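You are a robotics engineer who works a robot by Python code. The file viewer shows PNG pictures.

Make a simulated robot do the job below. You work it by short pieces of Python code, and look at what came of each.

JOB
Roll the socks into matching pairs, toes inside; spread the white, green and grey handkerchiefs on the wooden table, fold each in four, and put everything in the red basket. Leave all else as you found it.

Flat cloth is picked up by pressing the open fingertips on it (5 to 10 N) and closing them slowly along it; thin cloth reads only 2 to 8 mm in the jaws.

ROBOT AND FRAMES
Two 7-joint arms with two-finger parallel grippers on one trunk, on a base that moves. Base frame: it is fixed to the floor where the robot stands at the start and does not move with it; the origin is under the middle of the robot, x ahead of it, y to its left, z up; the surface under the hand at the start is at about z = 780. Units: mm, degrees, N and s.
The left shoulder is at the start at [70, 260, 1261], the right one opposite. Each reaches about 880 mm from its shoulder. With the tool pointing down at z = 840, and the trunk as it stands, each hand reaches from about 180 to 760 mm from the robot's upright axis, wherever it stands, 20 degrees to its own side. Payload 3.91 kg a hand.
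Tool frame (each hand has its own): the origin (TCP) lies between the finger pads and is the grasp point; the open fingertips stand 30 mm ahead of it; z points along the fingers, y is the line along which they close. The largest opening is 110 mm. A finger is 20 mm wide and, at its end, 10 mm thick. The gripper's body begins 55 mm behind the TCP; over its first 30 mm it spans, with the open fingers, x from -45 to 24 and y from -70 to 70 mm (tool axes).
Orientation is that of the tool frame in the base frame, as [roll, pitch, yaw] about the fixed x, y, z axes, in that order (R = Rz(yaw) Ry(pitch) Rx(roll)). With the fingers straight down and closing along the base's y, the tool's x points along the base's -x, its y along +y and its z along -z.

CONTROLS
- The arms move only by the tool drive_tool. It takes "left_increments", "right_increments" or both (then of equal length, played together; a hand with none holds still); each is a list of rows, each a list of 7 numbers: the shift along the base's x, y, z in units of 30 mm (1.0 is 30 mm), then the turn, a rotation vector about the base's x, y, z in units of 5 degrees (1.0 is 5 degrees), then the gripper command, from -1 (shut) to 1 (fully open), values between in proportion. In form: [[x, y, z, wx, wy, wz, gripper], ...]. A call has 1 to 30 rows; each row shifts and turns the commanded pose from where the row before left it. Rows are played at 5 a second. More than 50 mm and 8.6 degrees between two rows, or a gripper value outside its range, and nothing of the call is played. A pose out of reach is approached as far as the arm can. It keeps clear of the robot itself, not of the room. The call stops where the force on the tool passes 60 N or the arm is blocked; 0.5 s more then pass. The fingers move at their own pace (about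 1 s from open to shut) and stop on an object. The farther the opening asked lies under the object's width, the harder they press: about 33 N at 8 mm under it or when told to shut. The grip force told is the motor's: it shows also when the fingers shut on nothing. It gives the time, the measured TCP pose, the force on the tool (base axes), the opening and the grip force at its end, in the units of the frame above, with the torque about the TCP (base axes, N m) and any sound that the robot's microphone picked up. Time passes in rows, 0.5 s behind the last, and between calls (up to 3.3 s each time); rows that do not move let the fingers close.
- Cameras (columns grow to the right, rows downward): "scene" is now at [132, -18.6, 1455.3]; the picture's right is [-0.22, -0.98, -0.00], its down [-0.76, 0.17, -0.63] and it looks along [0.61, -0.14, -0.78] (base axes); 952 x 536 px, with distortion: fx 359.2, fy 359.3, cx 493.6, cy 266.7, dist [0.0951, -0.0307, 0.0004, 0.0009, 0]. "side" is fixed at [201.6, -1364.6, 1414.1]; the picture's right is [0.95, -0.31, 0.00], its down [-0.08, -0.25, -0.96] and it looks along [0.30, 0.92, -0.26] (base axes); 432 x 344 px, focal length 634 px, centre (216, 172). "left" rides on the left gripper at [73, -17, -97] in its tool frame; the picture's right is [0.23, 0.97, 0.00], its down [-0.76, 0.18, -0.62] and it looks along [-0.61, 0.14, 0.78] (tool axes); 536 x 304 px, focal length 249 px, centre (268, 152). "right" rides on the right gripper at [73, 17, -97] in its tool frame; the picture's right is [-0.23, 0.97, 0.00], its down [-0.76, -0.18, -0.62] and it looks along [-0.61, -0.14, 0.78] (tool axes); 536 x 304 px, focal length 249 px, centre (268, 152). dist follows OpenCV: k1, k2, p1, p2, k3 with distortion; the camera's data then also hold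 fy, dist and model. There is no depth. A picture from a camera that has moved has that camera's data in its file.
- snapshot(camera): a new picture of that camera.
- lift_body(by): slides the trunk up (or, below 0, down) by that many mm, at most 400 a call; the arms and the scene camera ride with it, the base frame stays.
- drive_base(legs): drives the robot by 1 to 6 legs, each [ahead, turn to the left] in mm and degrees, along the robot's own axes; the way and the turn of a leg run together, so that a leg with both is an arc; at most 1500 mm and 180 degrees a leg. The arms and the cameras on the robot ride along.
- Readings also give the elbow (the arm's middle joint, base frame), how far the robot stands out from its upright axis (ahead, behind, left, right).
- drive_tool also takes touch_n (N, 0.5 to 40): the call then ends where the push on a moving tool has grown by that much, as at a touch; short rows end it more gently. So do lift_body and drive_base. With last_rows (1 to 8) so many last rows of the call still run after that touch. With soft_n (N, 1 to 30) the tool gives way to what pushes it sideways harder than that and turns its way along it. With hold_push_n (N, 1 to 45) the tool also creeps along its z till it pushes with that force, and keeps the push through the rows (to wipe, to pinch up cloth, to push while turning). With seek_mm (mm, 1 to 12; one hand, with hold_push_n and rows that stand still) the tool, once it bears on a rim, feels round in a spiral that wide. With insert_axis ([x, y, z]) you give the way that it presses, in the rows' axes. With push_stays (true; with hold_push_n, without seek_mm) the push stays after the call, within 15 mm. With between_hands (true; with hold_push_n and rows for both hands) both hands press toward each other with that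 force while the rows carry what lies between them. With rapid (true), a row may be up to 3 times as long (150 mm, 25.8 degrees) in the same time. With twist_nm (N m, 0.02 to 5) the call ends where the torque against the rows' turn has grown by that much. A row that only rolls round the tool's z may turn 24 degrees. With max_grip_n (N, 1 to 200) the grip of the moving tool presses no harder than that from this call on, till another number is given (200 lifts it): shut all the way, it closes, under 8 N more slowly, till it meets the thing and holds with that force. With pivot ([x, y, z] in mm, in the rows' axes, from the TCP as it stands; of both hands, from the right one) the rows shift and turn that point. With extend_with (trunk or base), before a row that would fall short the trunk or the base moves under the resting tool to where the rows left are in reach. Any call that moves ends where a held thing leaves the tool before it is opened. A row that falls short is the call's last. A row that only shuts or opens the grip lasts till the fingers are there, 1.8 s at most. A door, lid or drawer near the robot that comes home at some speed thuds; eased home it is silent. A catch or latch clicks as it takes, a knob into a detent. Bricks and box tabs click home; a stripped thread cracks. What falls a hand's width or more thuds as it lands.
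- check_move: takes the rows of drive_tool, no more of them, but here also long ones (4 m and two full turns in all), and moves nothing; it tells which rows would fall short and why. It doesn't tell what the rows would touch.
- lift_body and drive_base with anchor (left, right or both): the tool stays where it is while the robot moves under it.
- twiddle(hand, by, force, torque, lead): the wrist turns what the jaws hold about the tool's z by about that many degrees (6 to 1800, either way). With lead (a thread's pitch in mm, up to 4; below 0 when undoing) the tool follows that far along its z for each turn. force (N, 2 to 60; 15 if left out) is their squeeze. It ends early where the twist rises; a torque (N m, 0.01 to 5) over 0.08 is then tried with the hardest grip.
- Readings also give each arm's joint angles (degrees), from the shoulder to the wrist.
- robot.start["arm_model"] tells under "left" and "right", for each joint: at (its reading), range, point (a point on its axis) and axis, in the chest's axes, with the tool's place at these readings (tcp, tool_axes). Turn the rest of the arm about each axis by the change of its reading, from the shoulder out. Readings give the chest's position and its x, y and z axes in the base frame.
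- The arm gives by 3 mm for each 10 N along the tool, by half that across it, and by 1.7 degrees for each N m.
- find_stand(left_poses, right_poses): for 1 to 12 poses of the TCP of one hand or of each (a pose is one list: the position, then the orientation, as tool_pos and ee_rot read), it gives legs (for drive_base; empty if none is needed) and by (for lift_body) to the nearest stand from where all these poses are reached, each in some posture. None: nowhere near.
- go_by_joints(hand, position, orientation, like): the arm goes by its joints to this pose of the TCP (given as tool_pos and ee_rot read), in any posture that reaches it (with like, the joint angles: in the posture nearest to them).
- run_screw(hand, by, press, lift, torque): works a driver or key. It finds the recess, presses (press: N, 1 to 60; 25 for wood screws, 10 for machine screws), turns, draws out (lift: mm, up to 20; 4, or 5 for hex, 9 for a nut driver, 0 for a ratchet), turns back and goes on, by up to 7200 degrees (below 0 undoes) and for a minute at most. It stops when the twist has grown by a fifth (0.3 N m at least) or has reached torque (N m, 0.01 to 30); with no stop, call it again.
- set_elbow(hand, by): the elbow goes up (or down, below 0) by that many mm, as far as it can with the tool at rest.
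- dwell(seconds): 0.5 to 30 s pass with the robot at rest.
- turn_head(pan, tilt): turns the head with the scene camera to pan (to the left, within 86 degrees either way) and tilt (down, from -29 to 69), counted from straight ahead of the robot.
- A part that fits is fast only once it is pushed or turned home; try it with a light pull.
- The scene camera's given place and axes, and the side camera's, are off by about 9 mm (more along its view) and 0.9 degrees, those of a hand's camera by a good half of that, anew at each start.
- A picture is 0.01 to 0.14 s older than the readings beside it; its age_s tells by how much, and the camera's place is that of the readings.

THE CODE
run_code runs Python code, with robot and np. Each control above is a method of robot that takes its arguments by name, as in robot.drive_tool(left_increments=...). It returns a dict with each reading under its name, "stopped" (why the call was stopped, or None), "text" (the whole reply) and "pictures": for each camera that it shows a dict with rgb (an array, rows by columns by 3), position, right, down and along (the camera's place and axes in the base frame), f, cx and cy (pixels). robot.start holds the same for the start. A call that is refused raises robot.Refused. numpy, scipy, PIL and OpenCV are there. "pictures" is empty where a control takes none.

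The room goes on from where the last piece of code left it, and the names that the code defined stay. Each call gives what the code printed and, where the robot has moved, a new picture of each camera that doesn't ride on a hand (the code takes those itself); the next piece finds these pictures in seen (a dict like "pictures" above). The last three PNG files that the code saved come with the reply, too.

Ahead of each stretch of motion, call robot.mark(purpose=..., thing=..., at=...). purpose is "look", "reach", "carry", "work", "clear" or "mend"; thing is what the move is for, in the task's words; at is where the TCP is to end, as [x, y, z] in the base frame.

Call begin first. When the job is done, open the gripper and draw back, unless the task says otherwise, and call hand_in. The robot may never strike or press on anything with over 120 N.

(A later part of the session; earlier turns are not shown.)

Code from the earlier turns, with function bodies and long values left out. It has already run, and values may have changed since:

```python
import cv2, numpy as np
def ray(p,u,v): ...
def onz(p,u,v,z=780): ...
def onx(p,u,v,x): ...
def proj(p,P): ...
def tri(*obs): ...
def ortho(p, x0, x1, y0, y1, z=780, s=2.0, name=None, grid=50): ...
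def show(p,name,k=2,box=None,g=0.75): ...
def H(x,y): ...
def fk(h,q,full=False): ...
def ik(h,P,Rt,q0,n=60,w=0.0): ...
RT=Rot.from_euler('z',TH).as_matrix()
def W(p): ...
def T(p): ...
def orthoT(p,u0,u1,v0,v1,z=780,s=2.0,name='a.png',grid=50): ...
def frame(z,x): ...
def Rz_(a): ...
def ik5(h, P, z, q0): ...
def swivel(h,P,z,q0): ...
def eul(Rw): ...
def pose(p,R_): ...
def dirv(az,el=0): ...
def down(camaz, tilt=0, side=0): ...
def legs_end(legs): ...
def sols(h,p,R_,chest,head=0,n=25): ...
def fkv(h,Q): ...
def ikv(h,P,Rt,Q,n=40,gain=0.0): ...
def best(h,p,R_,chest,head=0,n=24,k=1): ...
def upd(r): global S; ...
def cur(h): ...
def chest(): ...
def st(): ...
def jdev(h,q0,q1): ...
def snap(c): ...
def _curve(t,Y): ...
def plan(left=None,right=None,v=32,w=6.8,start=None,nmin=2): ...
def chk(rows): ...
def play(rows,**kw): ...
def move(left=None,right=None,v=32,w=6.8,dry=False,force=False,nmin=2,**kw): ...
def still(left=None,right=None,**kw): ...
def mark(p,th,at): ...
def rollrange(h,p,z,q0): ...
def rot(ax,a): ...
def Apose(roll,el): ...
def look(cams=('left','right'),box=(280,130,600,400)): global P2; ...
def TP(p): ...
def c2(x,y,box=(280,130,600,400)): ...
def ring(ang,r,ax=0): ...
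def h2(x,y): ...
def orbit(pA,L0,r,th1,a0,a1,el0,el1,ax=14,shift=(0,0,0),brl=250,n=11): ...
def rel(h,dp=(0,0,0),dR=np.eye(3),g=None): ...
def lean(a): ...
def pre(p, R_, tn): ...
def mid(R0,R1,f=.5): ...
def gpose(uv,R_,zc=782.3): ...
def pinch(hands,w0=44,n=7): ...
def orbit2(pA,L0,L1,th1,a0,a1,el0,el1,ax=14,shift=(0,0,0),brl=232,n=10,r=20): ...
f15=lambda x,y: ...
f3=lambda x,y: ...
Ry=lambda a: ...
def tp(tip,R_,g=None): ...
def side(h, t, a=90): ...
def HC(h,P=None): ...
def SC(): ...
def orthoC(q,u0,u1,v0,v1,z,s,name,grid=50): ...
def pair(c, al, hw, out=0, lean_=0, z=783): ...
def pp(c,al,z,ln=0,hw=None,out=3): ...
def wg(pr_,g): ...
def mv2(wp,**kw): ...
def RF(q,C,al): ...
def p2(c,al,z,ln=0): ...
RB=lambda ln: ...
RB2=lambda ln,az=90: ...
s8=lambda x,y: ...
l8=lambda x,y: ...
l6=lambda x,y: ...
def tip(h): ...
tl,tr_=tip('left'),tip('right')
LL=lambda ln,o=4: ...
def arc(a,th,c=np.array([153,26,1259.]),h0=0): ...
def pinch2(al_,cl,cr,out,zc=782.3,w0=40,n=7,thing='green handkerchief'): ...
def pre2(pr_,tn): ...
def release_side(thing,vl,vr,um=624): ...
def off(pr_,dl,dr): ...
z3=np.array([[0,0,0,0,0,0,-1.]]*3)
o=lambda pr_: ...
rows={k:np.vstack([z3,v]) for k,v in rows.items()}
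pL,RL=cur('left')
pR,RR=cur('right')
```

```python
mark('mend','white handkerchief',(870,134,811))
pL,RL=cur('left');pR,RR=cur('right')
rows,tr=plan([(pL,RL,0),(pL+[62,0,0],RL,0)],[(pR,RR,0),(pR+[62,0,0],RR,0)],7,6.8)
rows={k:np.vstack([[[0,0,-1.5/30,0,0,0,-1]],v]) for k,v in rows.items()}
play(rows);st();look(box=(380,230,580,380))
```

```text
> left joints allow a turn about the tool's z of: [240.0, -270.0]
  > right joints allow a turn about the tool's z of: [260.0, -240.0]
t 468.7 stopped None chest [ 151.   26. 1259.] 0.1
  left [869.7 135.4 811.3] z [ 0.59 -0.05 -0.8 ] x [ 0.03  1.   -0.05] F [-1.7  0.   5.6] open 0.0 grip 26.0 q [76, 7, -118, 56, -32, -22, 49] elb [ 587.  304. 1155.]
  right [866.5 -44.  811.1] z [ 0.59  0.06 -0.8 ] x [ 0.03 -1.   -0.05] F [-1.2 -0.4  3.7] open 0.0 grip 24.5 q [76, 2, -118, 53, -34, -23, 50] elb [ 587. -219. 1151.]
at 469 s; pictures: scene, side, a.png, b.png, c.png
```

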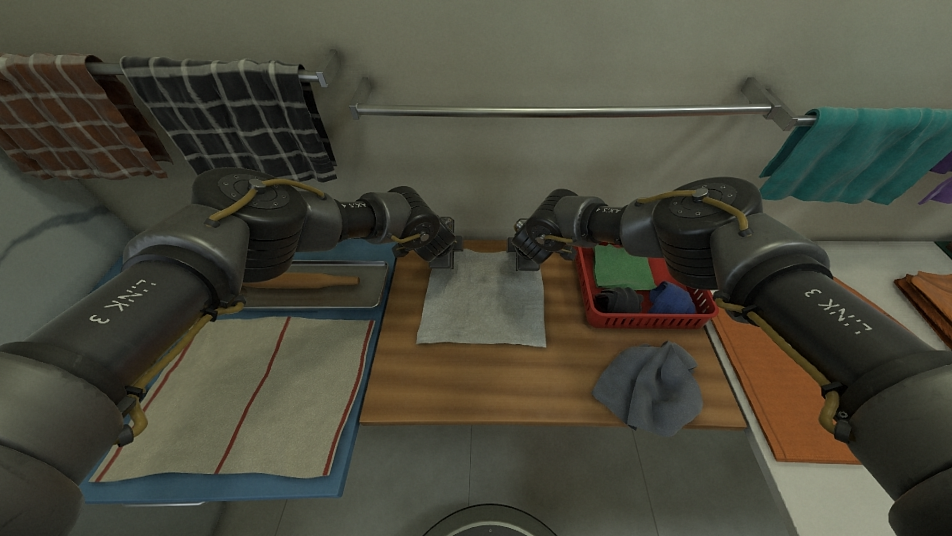

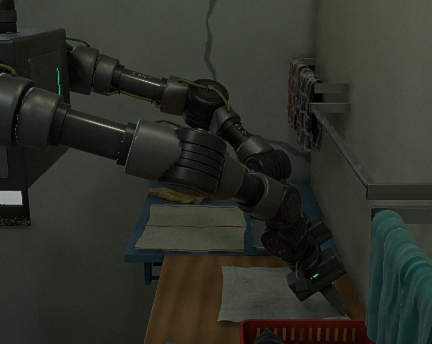

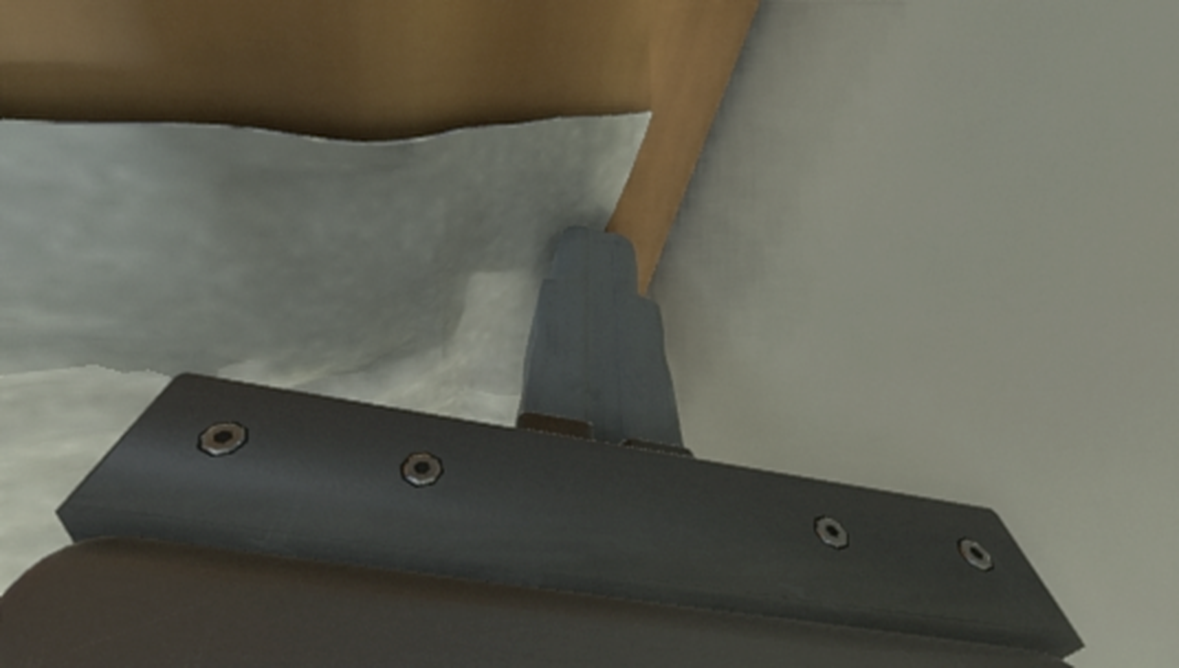

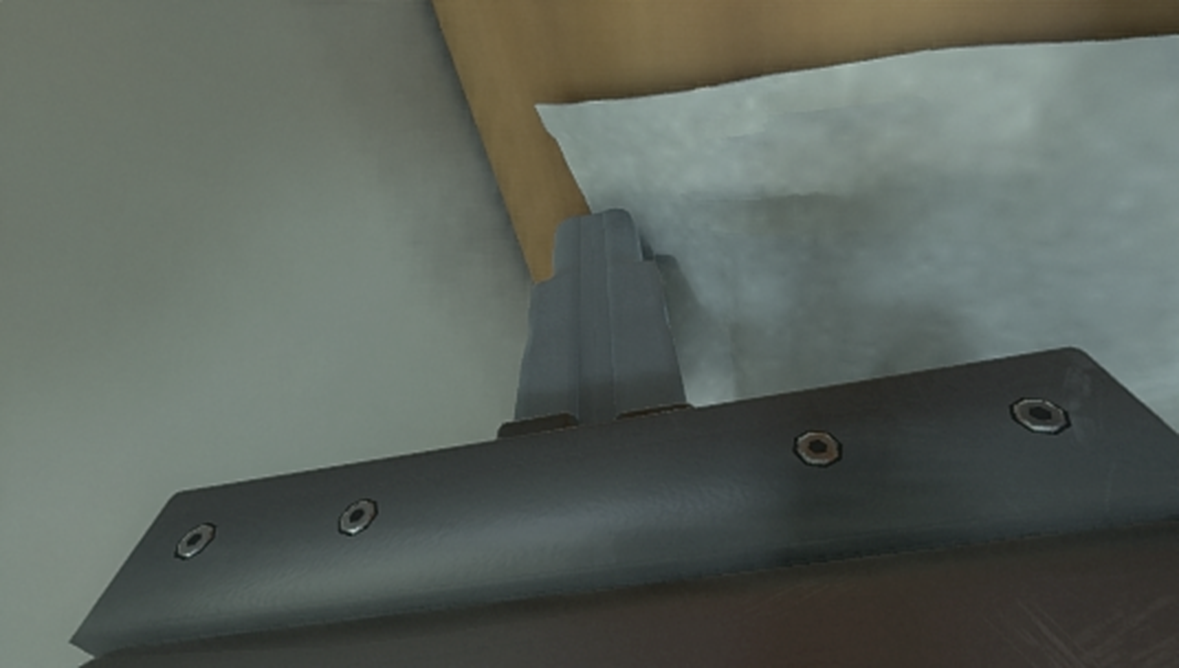

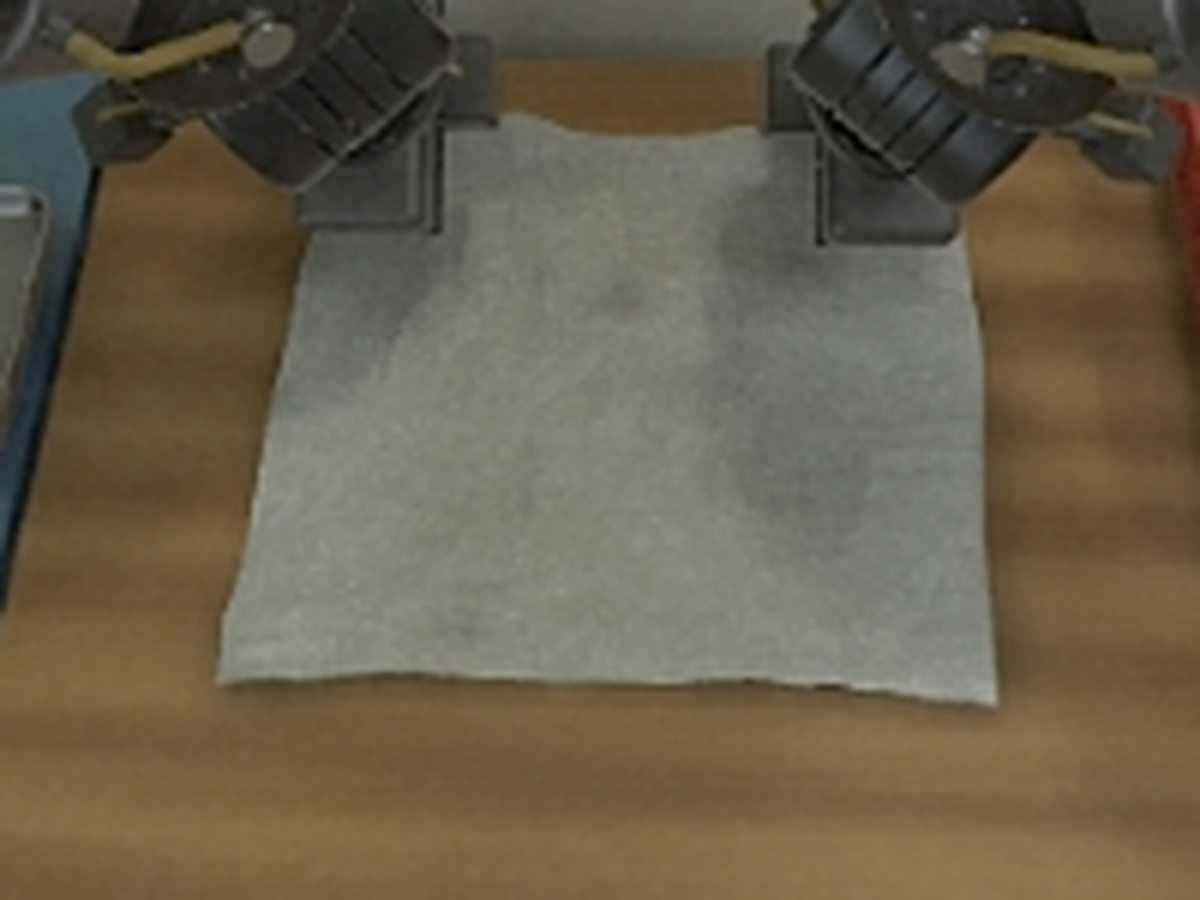

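```python
pL,RL=cur('left');pR,RR=cur('right')
mark('reach','white handkerchief',(761,162,870))
wp=[((pL+[-2,0,14],RL,0),(pR+[-2,0,14],RR,0)),wg(pp((850,46),0,835,28,100),20),wg(pp((795,47),0,858,12,112),38),wg(pp((762,47),0,852,2,116),40)]
mv2(wp,v=24);st();look(box=(380,230,580,380))
orthoC(HC('left'),600,920,-120,210,783,3,'a.png',25);orthoC(HC('right'),600,920,-120,210,783,3,'b.png',25);orthoC(SC(),600,920,-120,210,783,3,'c.png',25)
```

```text
> left joints allow a turn about the tool's z of: [250.0, -120.0]
  > right joints allow a turn about the tool's z of: [120.0, -250.0]
t 471.1 stopped None chest [ 153.   26. 1259.] 0.1
  left [761.7 163.9 879.6] z [ 0.03 -0.05 -1.  ] x [ 0.    1.   -0.05] F [-0.   0.4  0.4] open 38.4 grip 0.0 q [88, 11, -112, 68, -64, 6, 58] elb [ 597.  334. 1230.]
  right [762.6 -71.6 879.5] z [ 0.03  0.06 -1.  ] x [-0.   -1.   -0.06] F [ 0.  -0.3 -0.1] open 41.2 grip 0.1 q [86, 7, -109, 62, -67, 5, 58] elb [ 600. -247. 1220.]
at 471 s; pictures: scene, side, a.png, b.png, c.png
```

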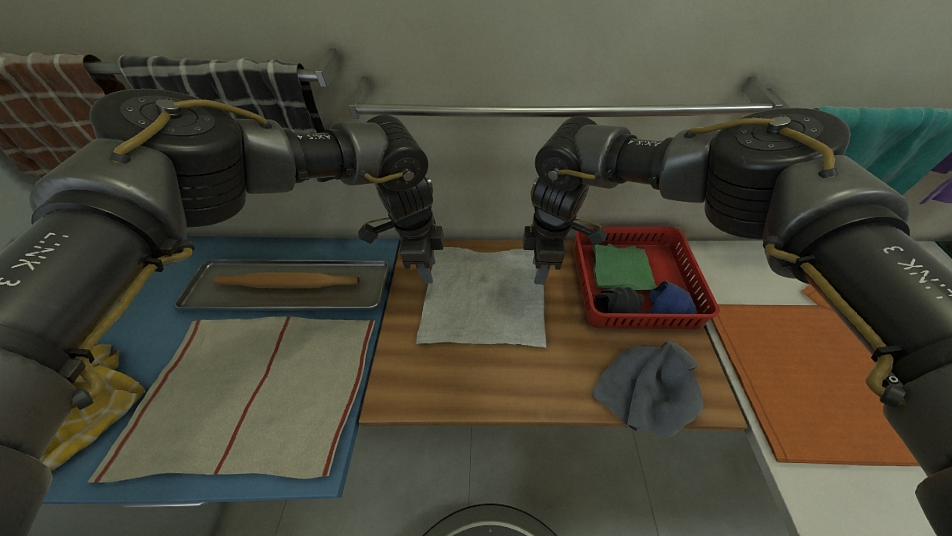

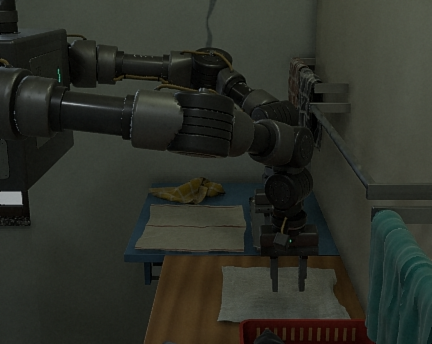

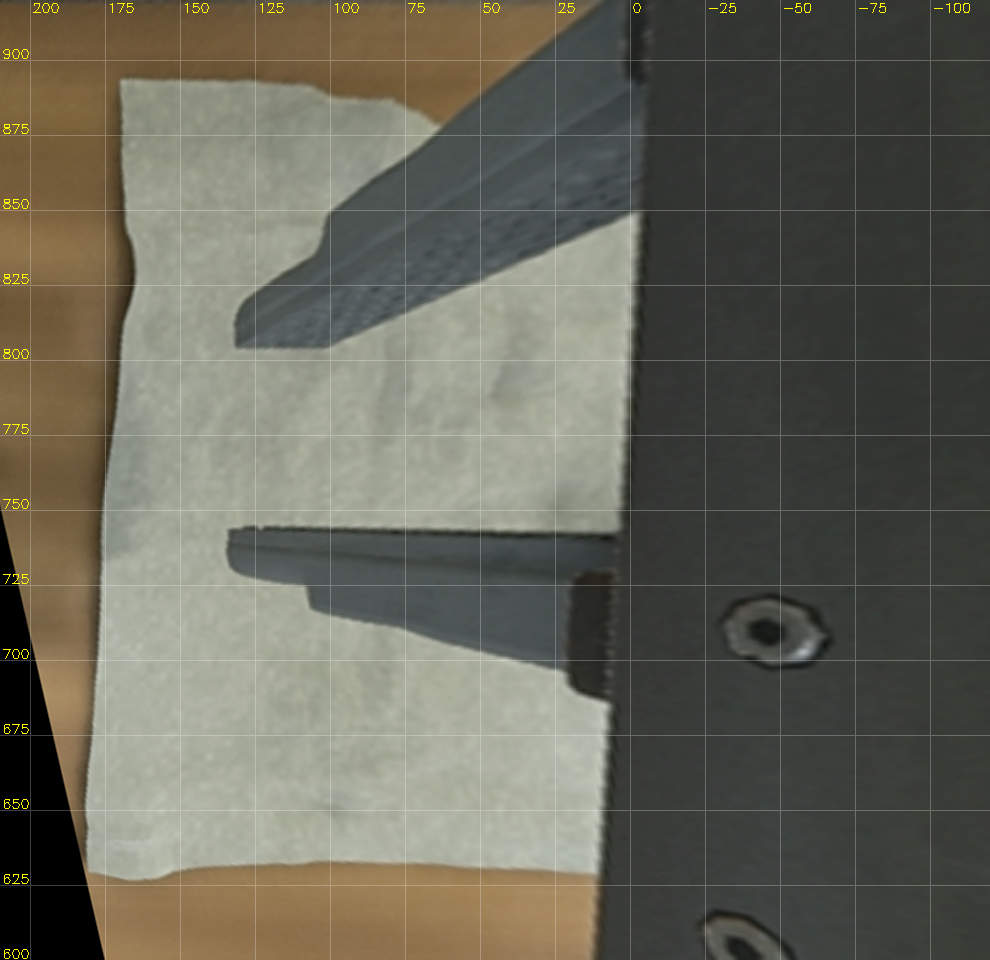

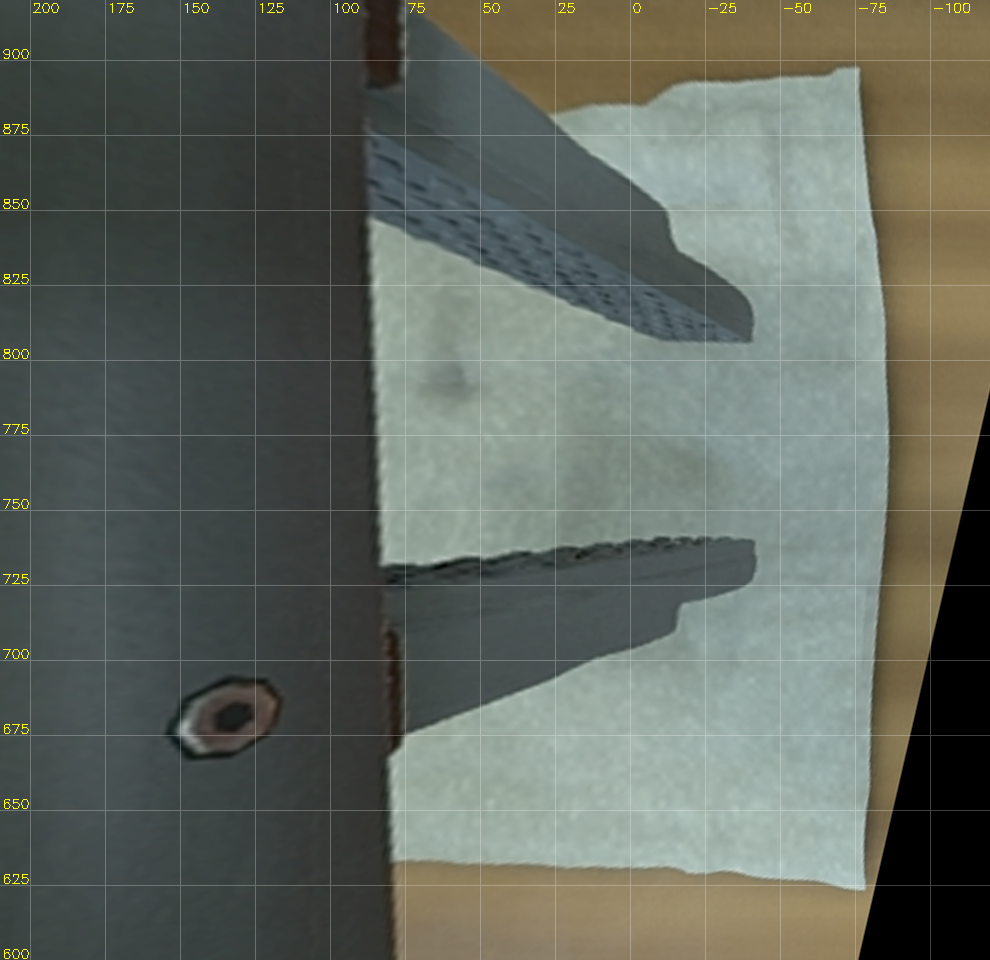

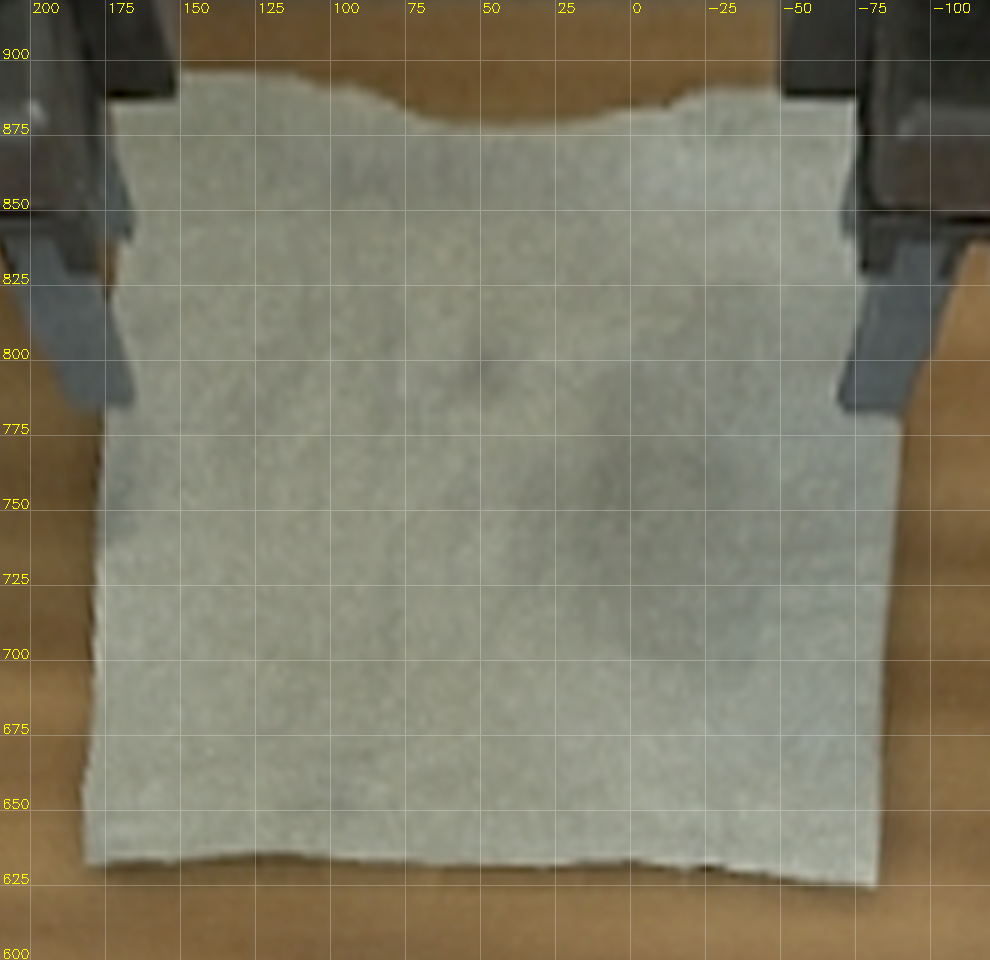

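```python
TH='white handkerchief'
pinch2(0,(761,159),(760.5,-70),3,thing=TH)
tl,tr_=tip('left'),tip('right');c=((tl+tr_)/2)[:2];print(tl,tr_,np.linalg.norm(tl-tr_)/2)
look(box=(380,230,580,380))
```

```text
> left joints allow a turn about the tool's z of: [240.0, -140.0]
  > right joints allow a turn about the tool's z of: [140.0, -250.0]
  > left joints allow a turn about the tool's z of: [240.0, -140.0]
  > right joints allow a turn about the tool's z of: [310.0, -250.0]
Traceback (most recent call last):
  File "code147", line 2, in <module>
    pinch2(0,(761,159),(760.5,-70),3,thing=TH)
    ~~~~~~^^^^^^^^^^^^^^^^^^^^^^^^^^^^^^^^^^^^
  File "code112", line 6, in pinch2
    pinch(['left','right'],w0=w0,n=n);st()
                                      ~~^^
  File "code9", line 13, in st
    print('t',S['time'],'stopped',S['stopped'],'chest',chest()[0].round(),round(chest()[1],1))
                                                       ~~~~~^^
  File "code9", line 11, in chest
    ax=np.array(S['chest axes'])[0];return T(S['chest position']),np.degrees(np.arctan2(ax[1],ax[0])-TH)
                                                                             ~~~~~~~~~~~~~~~~~~~~~~~^~~
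numpy._core._exceptions._UFuncNoLoopError: ufunc 'subtract' did not contain a loop with signature matching types (dtype('float64'), dtype('<U18')) -> None
at 480 s; pictures: scene, side
```

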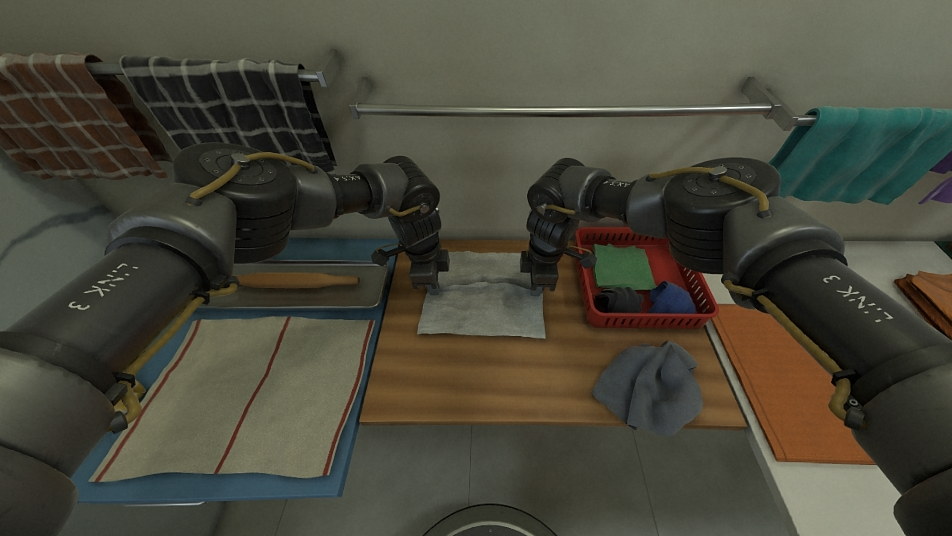

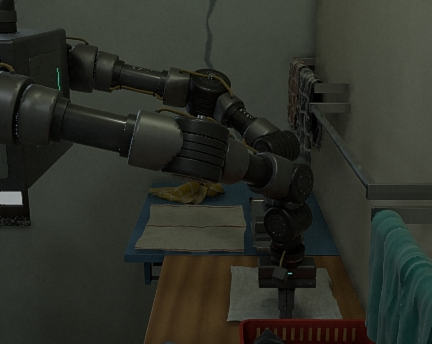

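```python
TH=np.arctan2(RT[1,0],RT[0,0]);print(np.degrees(TH));WH='white handkerchief'
st()
tl,tr_=tip('left'),tip('right');c=((tl+tr_)/2)[:2];print(tl,tr_,np.linalg.norm(tl-tr_)/2)
look(box=(380,230,580,380))
```

```text
-19.8
t 480.2 stopped None chest [ 151.   26. 1259.] 0.1
  left [760.7 160.  811.9] z [ 0.01 -0.05 -1.  ] x [-0.    1.   -0.05] F [ 0.3 -0.8  4.7] open 2.2 grip 6.5 q [80, 7, -115, 56, -60, 7, 53] elb [ 593.  304. 1180.]
  right [759.5 -70.7 811.5] z [ 0.01  0.05 -1.  ] x [-0.   -1.   -0.05] F [ 0.1 -0.5  9.5] open 1.9 grip 33.0 q [78, 2, -112, 51, -63, 6, 52] elb [ 592. -222. 1172.]
[760.87730465 158.61357504 781.93403402] [759.7093221  -69.22571486 781.53622662] 113.92131544972212
at 480 s; pictures: a.png, b.png, c.png
```

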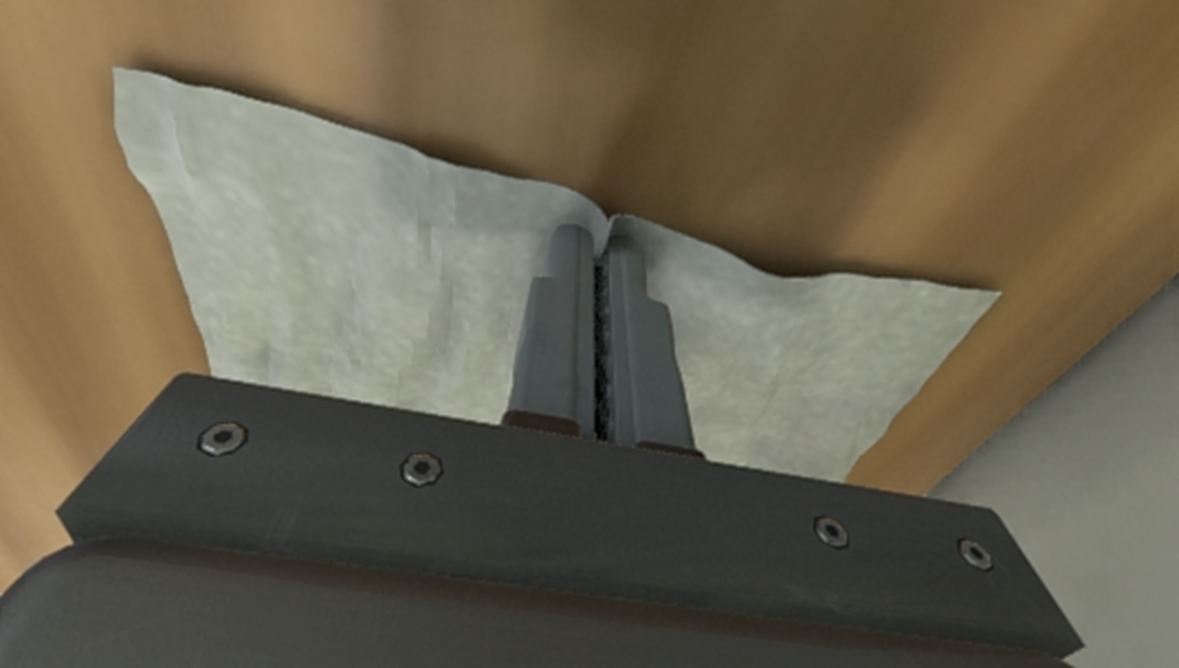

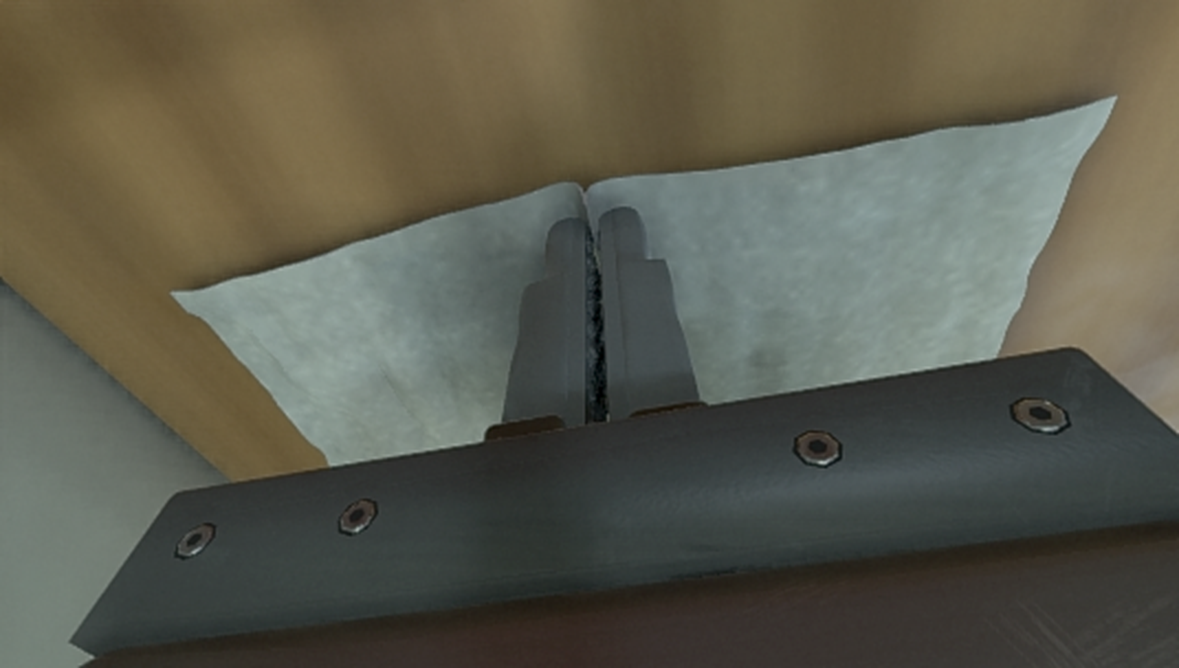

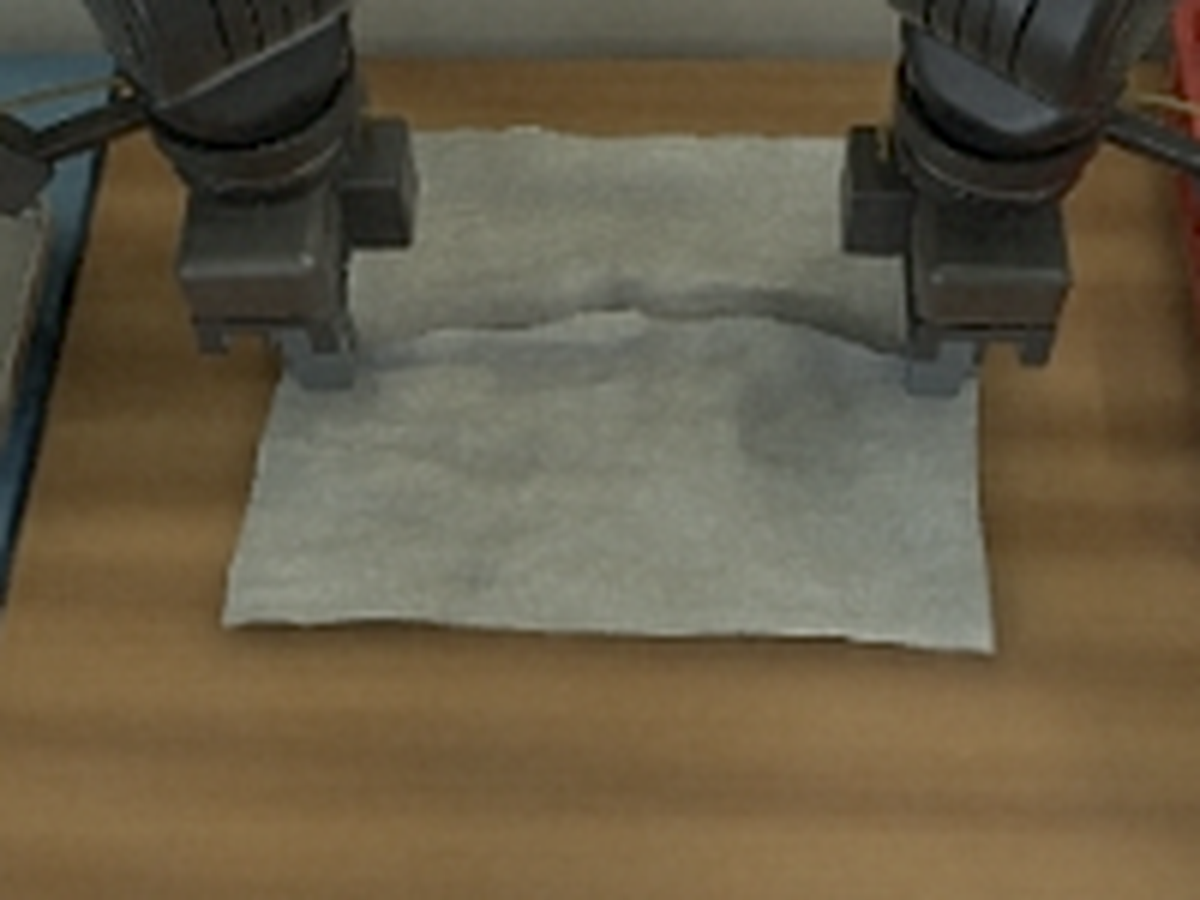

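```python
hw1=115.5;AL=-38;n=dirv(AL);e=Rz_(AL)@np.array([0,1.,0]);C=np.array([624.,20,0])
mark('work',WH,C+70*n+[0,0,950])
mv2([pp(c,0,812,0,114),pp((757,44),0,868,3),pp((735,30),-10,914,8),pp((703,2),-26,926,12),pp(C+70*n,AL,922,14)],v=22)
st();look(box=(380,200,620,400))
```

```text
> left joints allow a turn about the tool's z of: [220.0, -150.0]
  > right joints allow a turn about the tool's z of: [20.0, -320.0]
t 483.3 stopped None chest [ 153.   26. 1260.] 0.1
  left [745.7  73.4 948. ] z [ 0.15 -0.19 -0.97] x [ 0.63  0.78 -0.05] F [-0.1 -0.3  0.1] open 2.2 grip 7.1 q [94, 10, -110, 82, -58, 1, 35] elb [ 599.  322. 1277.]
  right [ 602.1 -111.5  947. ] z [ 0.22 -0.11 -0.97] x [-0.6  -0.8  -0.05] F [-0.  -0.2  0.3] open 1.9 grip 32.7 q [101, 11, -119, 121, -72, -14, 145] elb [ 595. -280. 1319.]
at 483 s; pictures: scene, side, a.png, b.png, c.png
```

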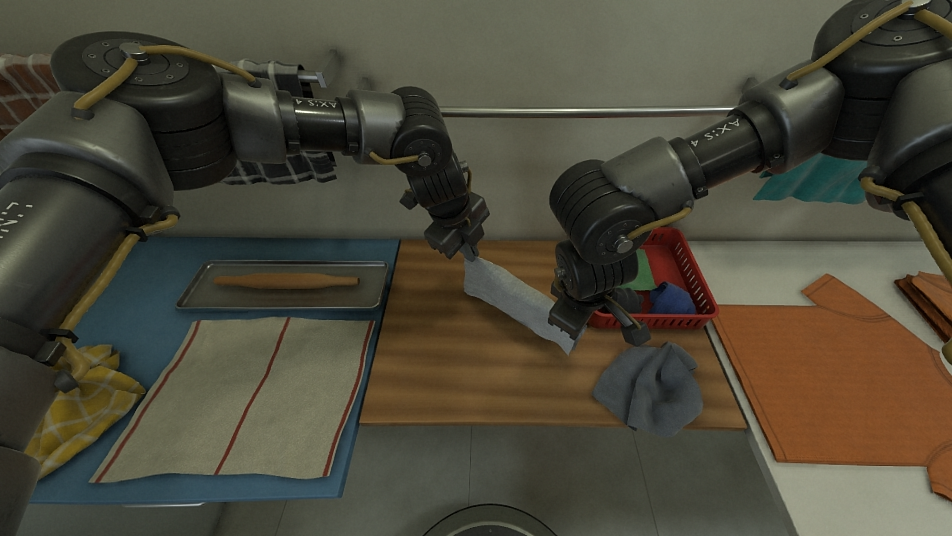

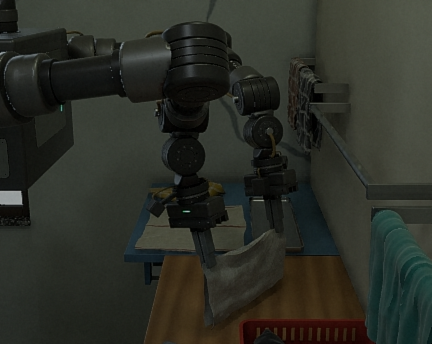

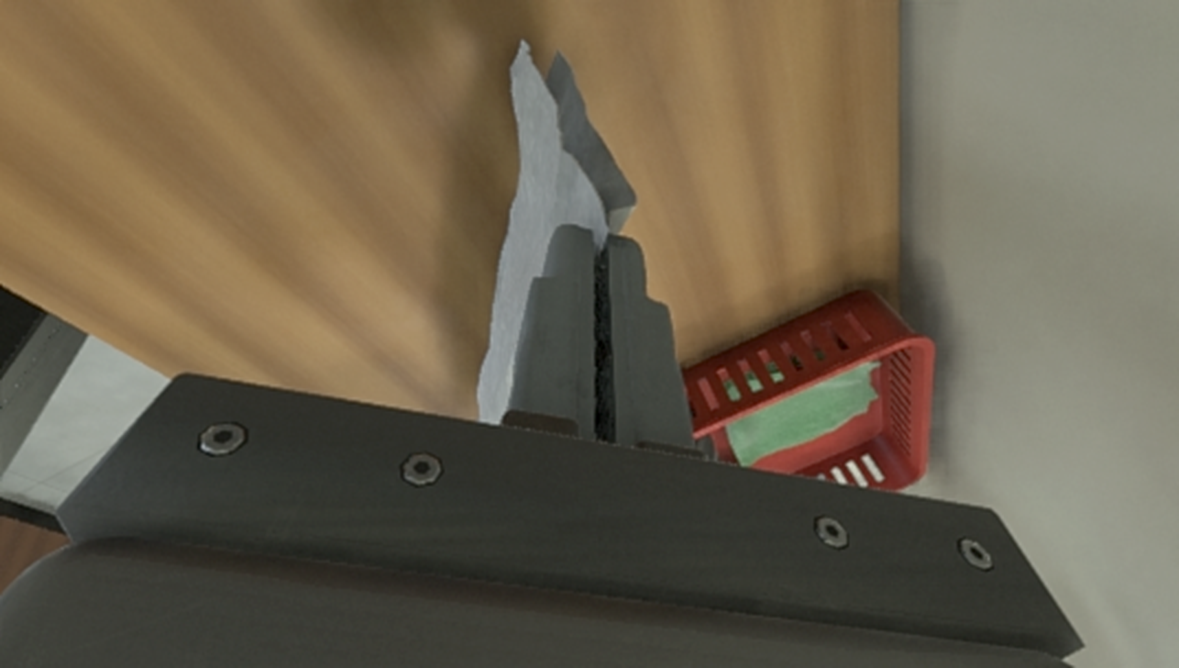

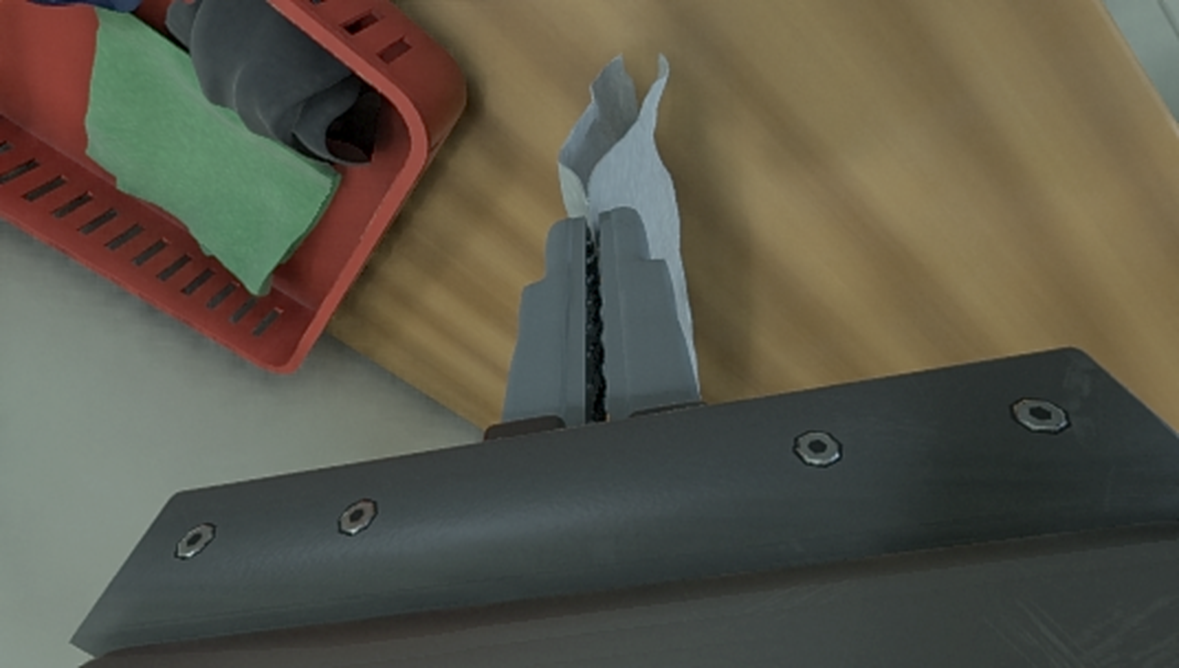

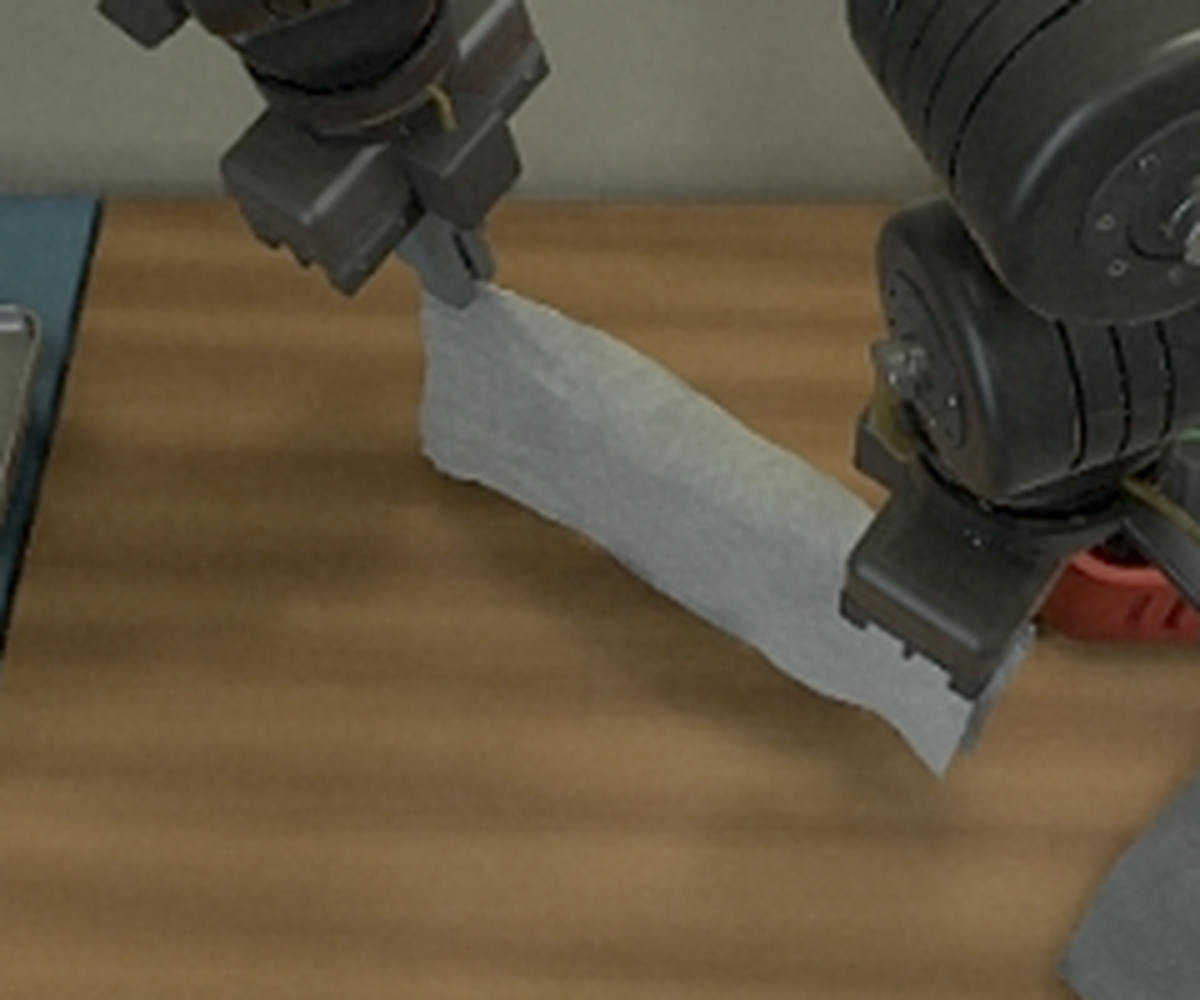

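```python
mark('work',WH,C-54*n+[0,0,823])
mv2([pp(C+64*n,AL,903,14),pp(C+50*n,AL,891,13),pp(C+21*n,AL,869,11),pp(C-23*n,AL,826,9),pp(C-54*n,AL,793,7)],v=15)
st();look(box=(380,200,620,400))
```

```text
> left joints allow a turn about the tool's z of: [220.0, -140.0]
  > right joints allow a turn about the tool's z of: [20.0, -330.0]
t 486.4 stopped None chest [ 153.   26. 1259.] 0.1
  left [650.4 148.7 822. ] z [ 0.06 -0.12 -0.99] x [ 0.62  0.78 -0.05] F [-0.2 -0.2  0.5] open 2.2 grip 6.9 q [83, 18, -117, 95, -54, -11, 37] elb [ 585.  379. 1200.]
  right [505.9 -36.8 822.8] z [ 0.13 -0.03 -0.99] x [-0.61 -0.79 -0.05] F [ 0.3 -0.2  0.1] open 1.9 grip 32.8 q [83, -2, -123, 116, -68, -26, 154] elb [ 596. -197. 1195.]
at 486 s; pictures: scene, side, a.png, b.png, c.png
```

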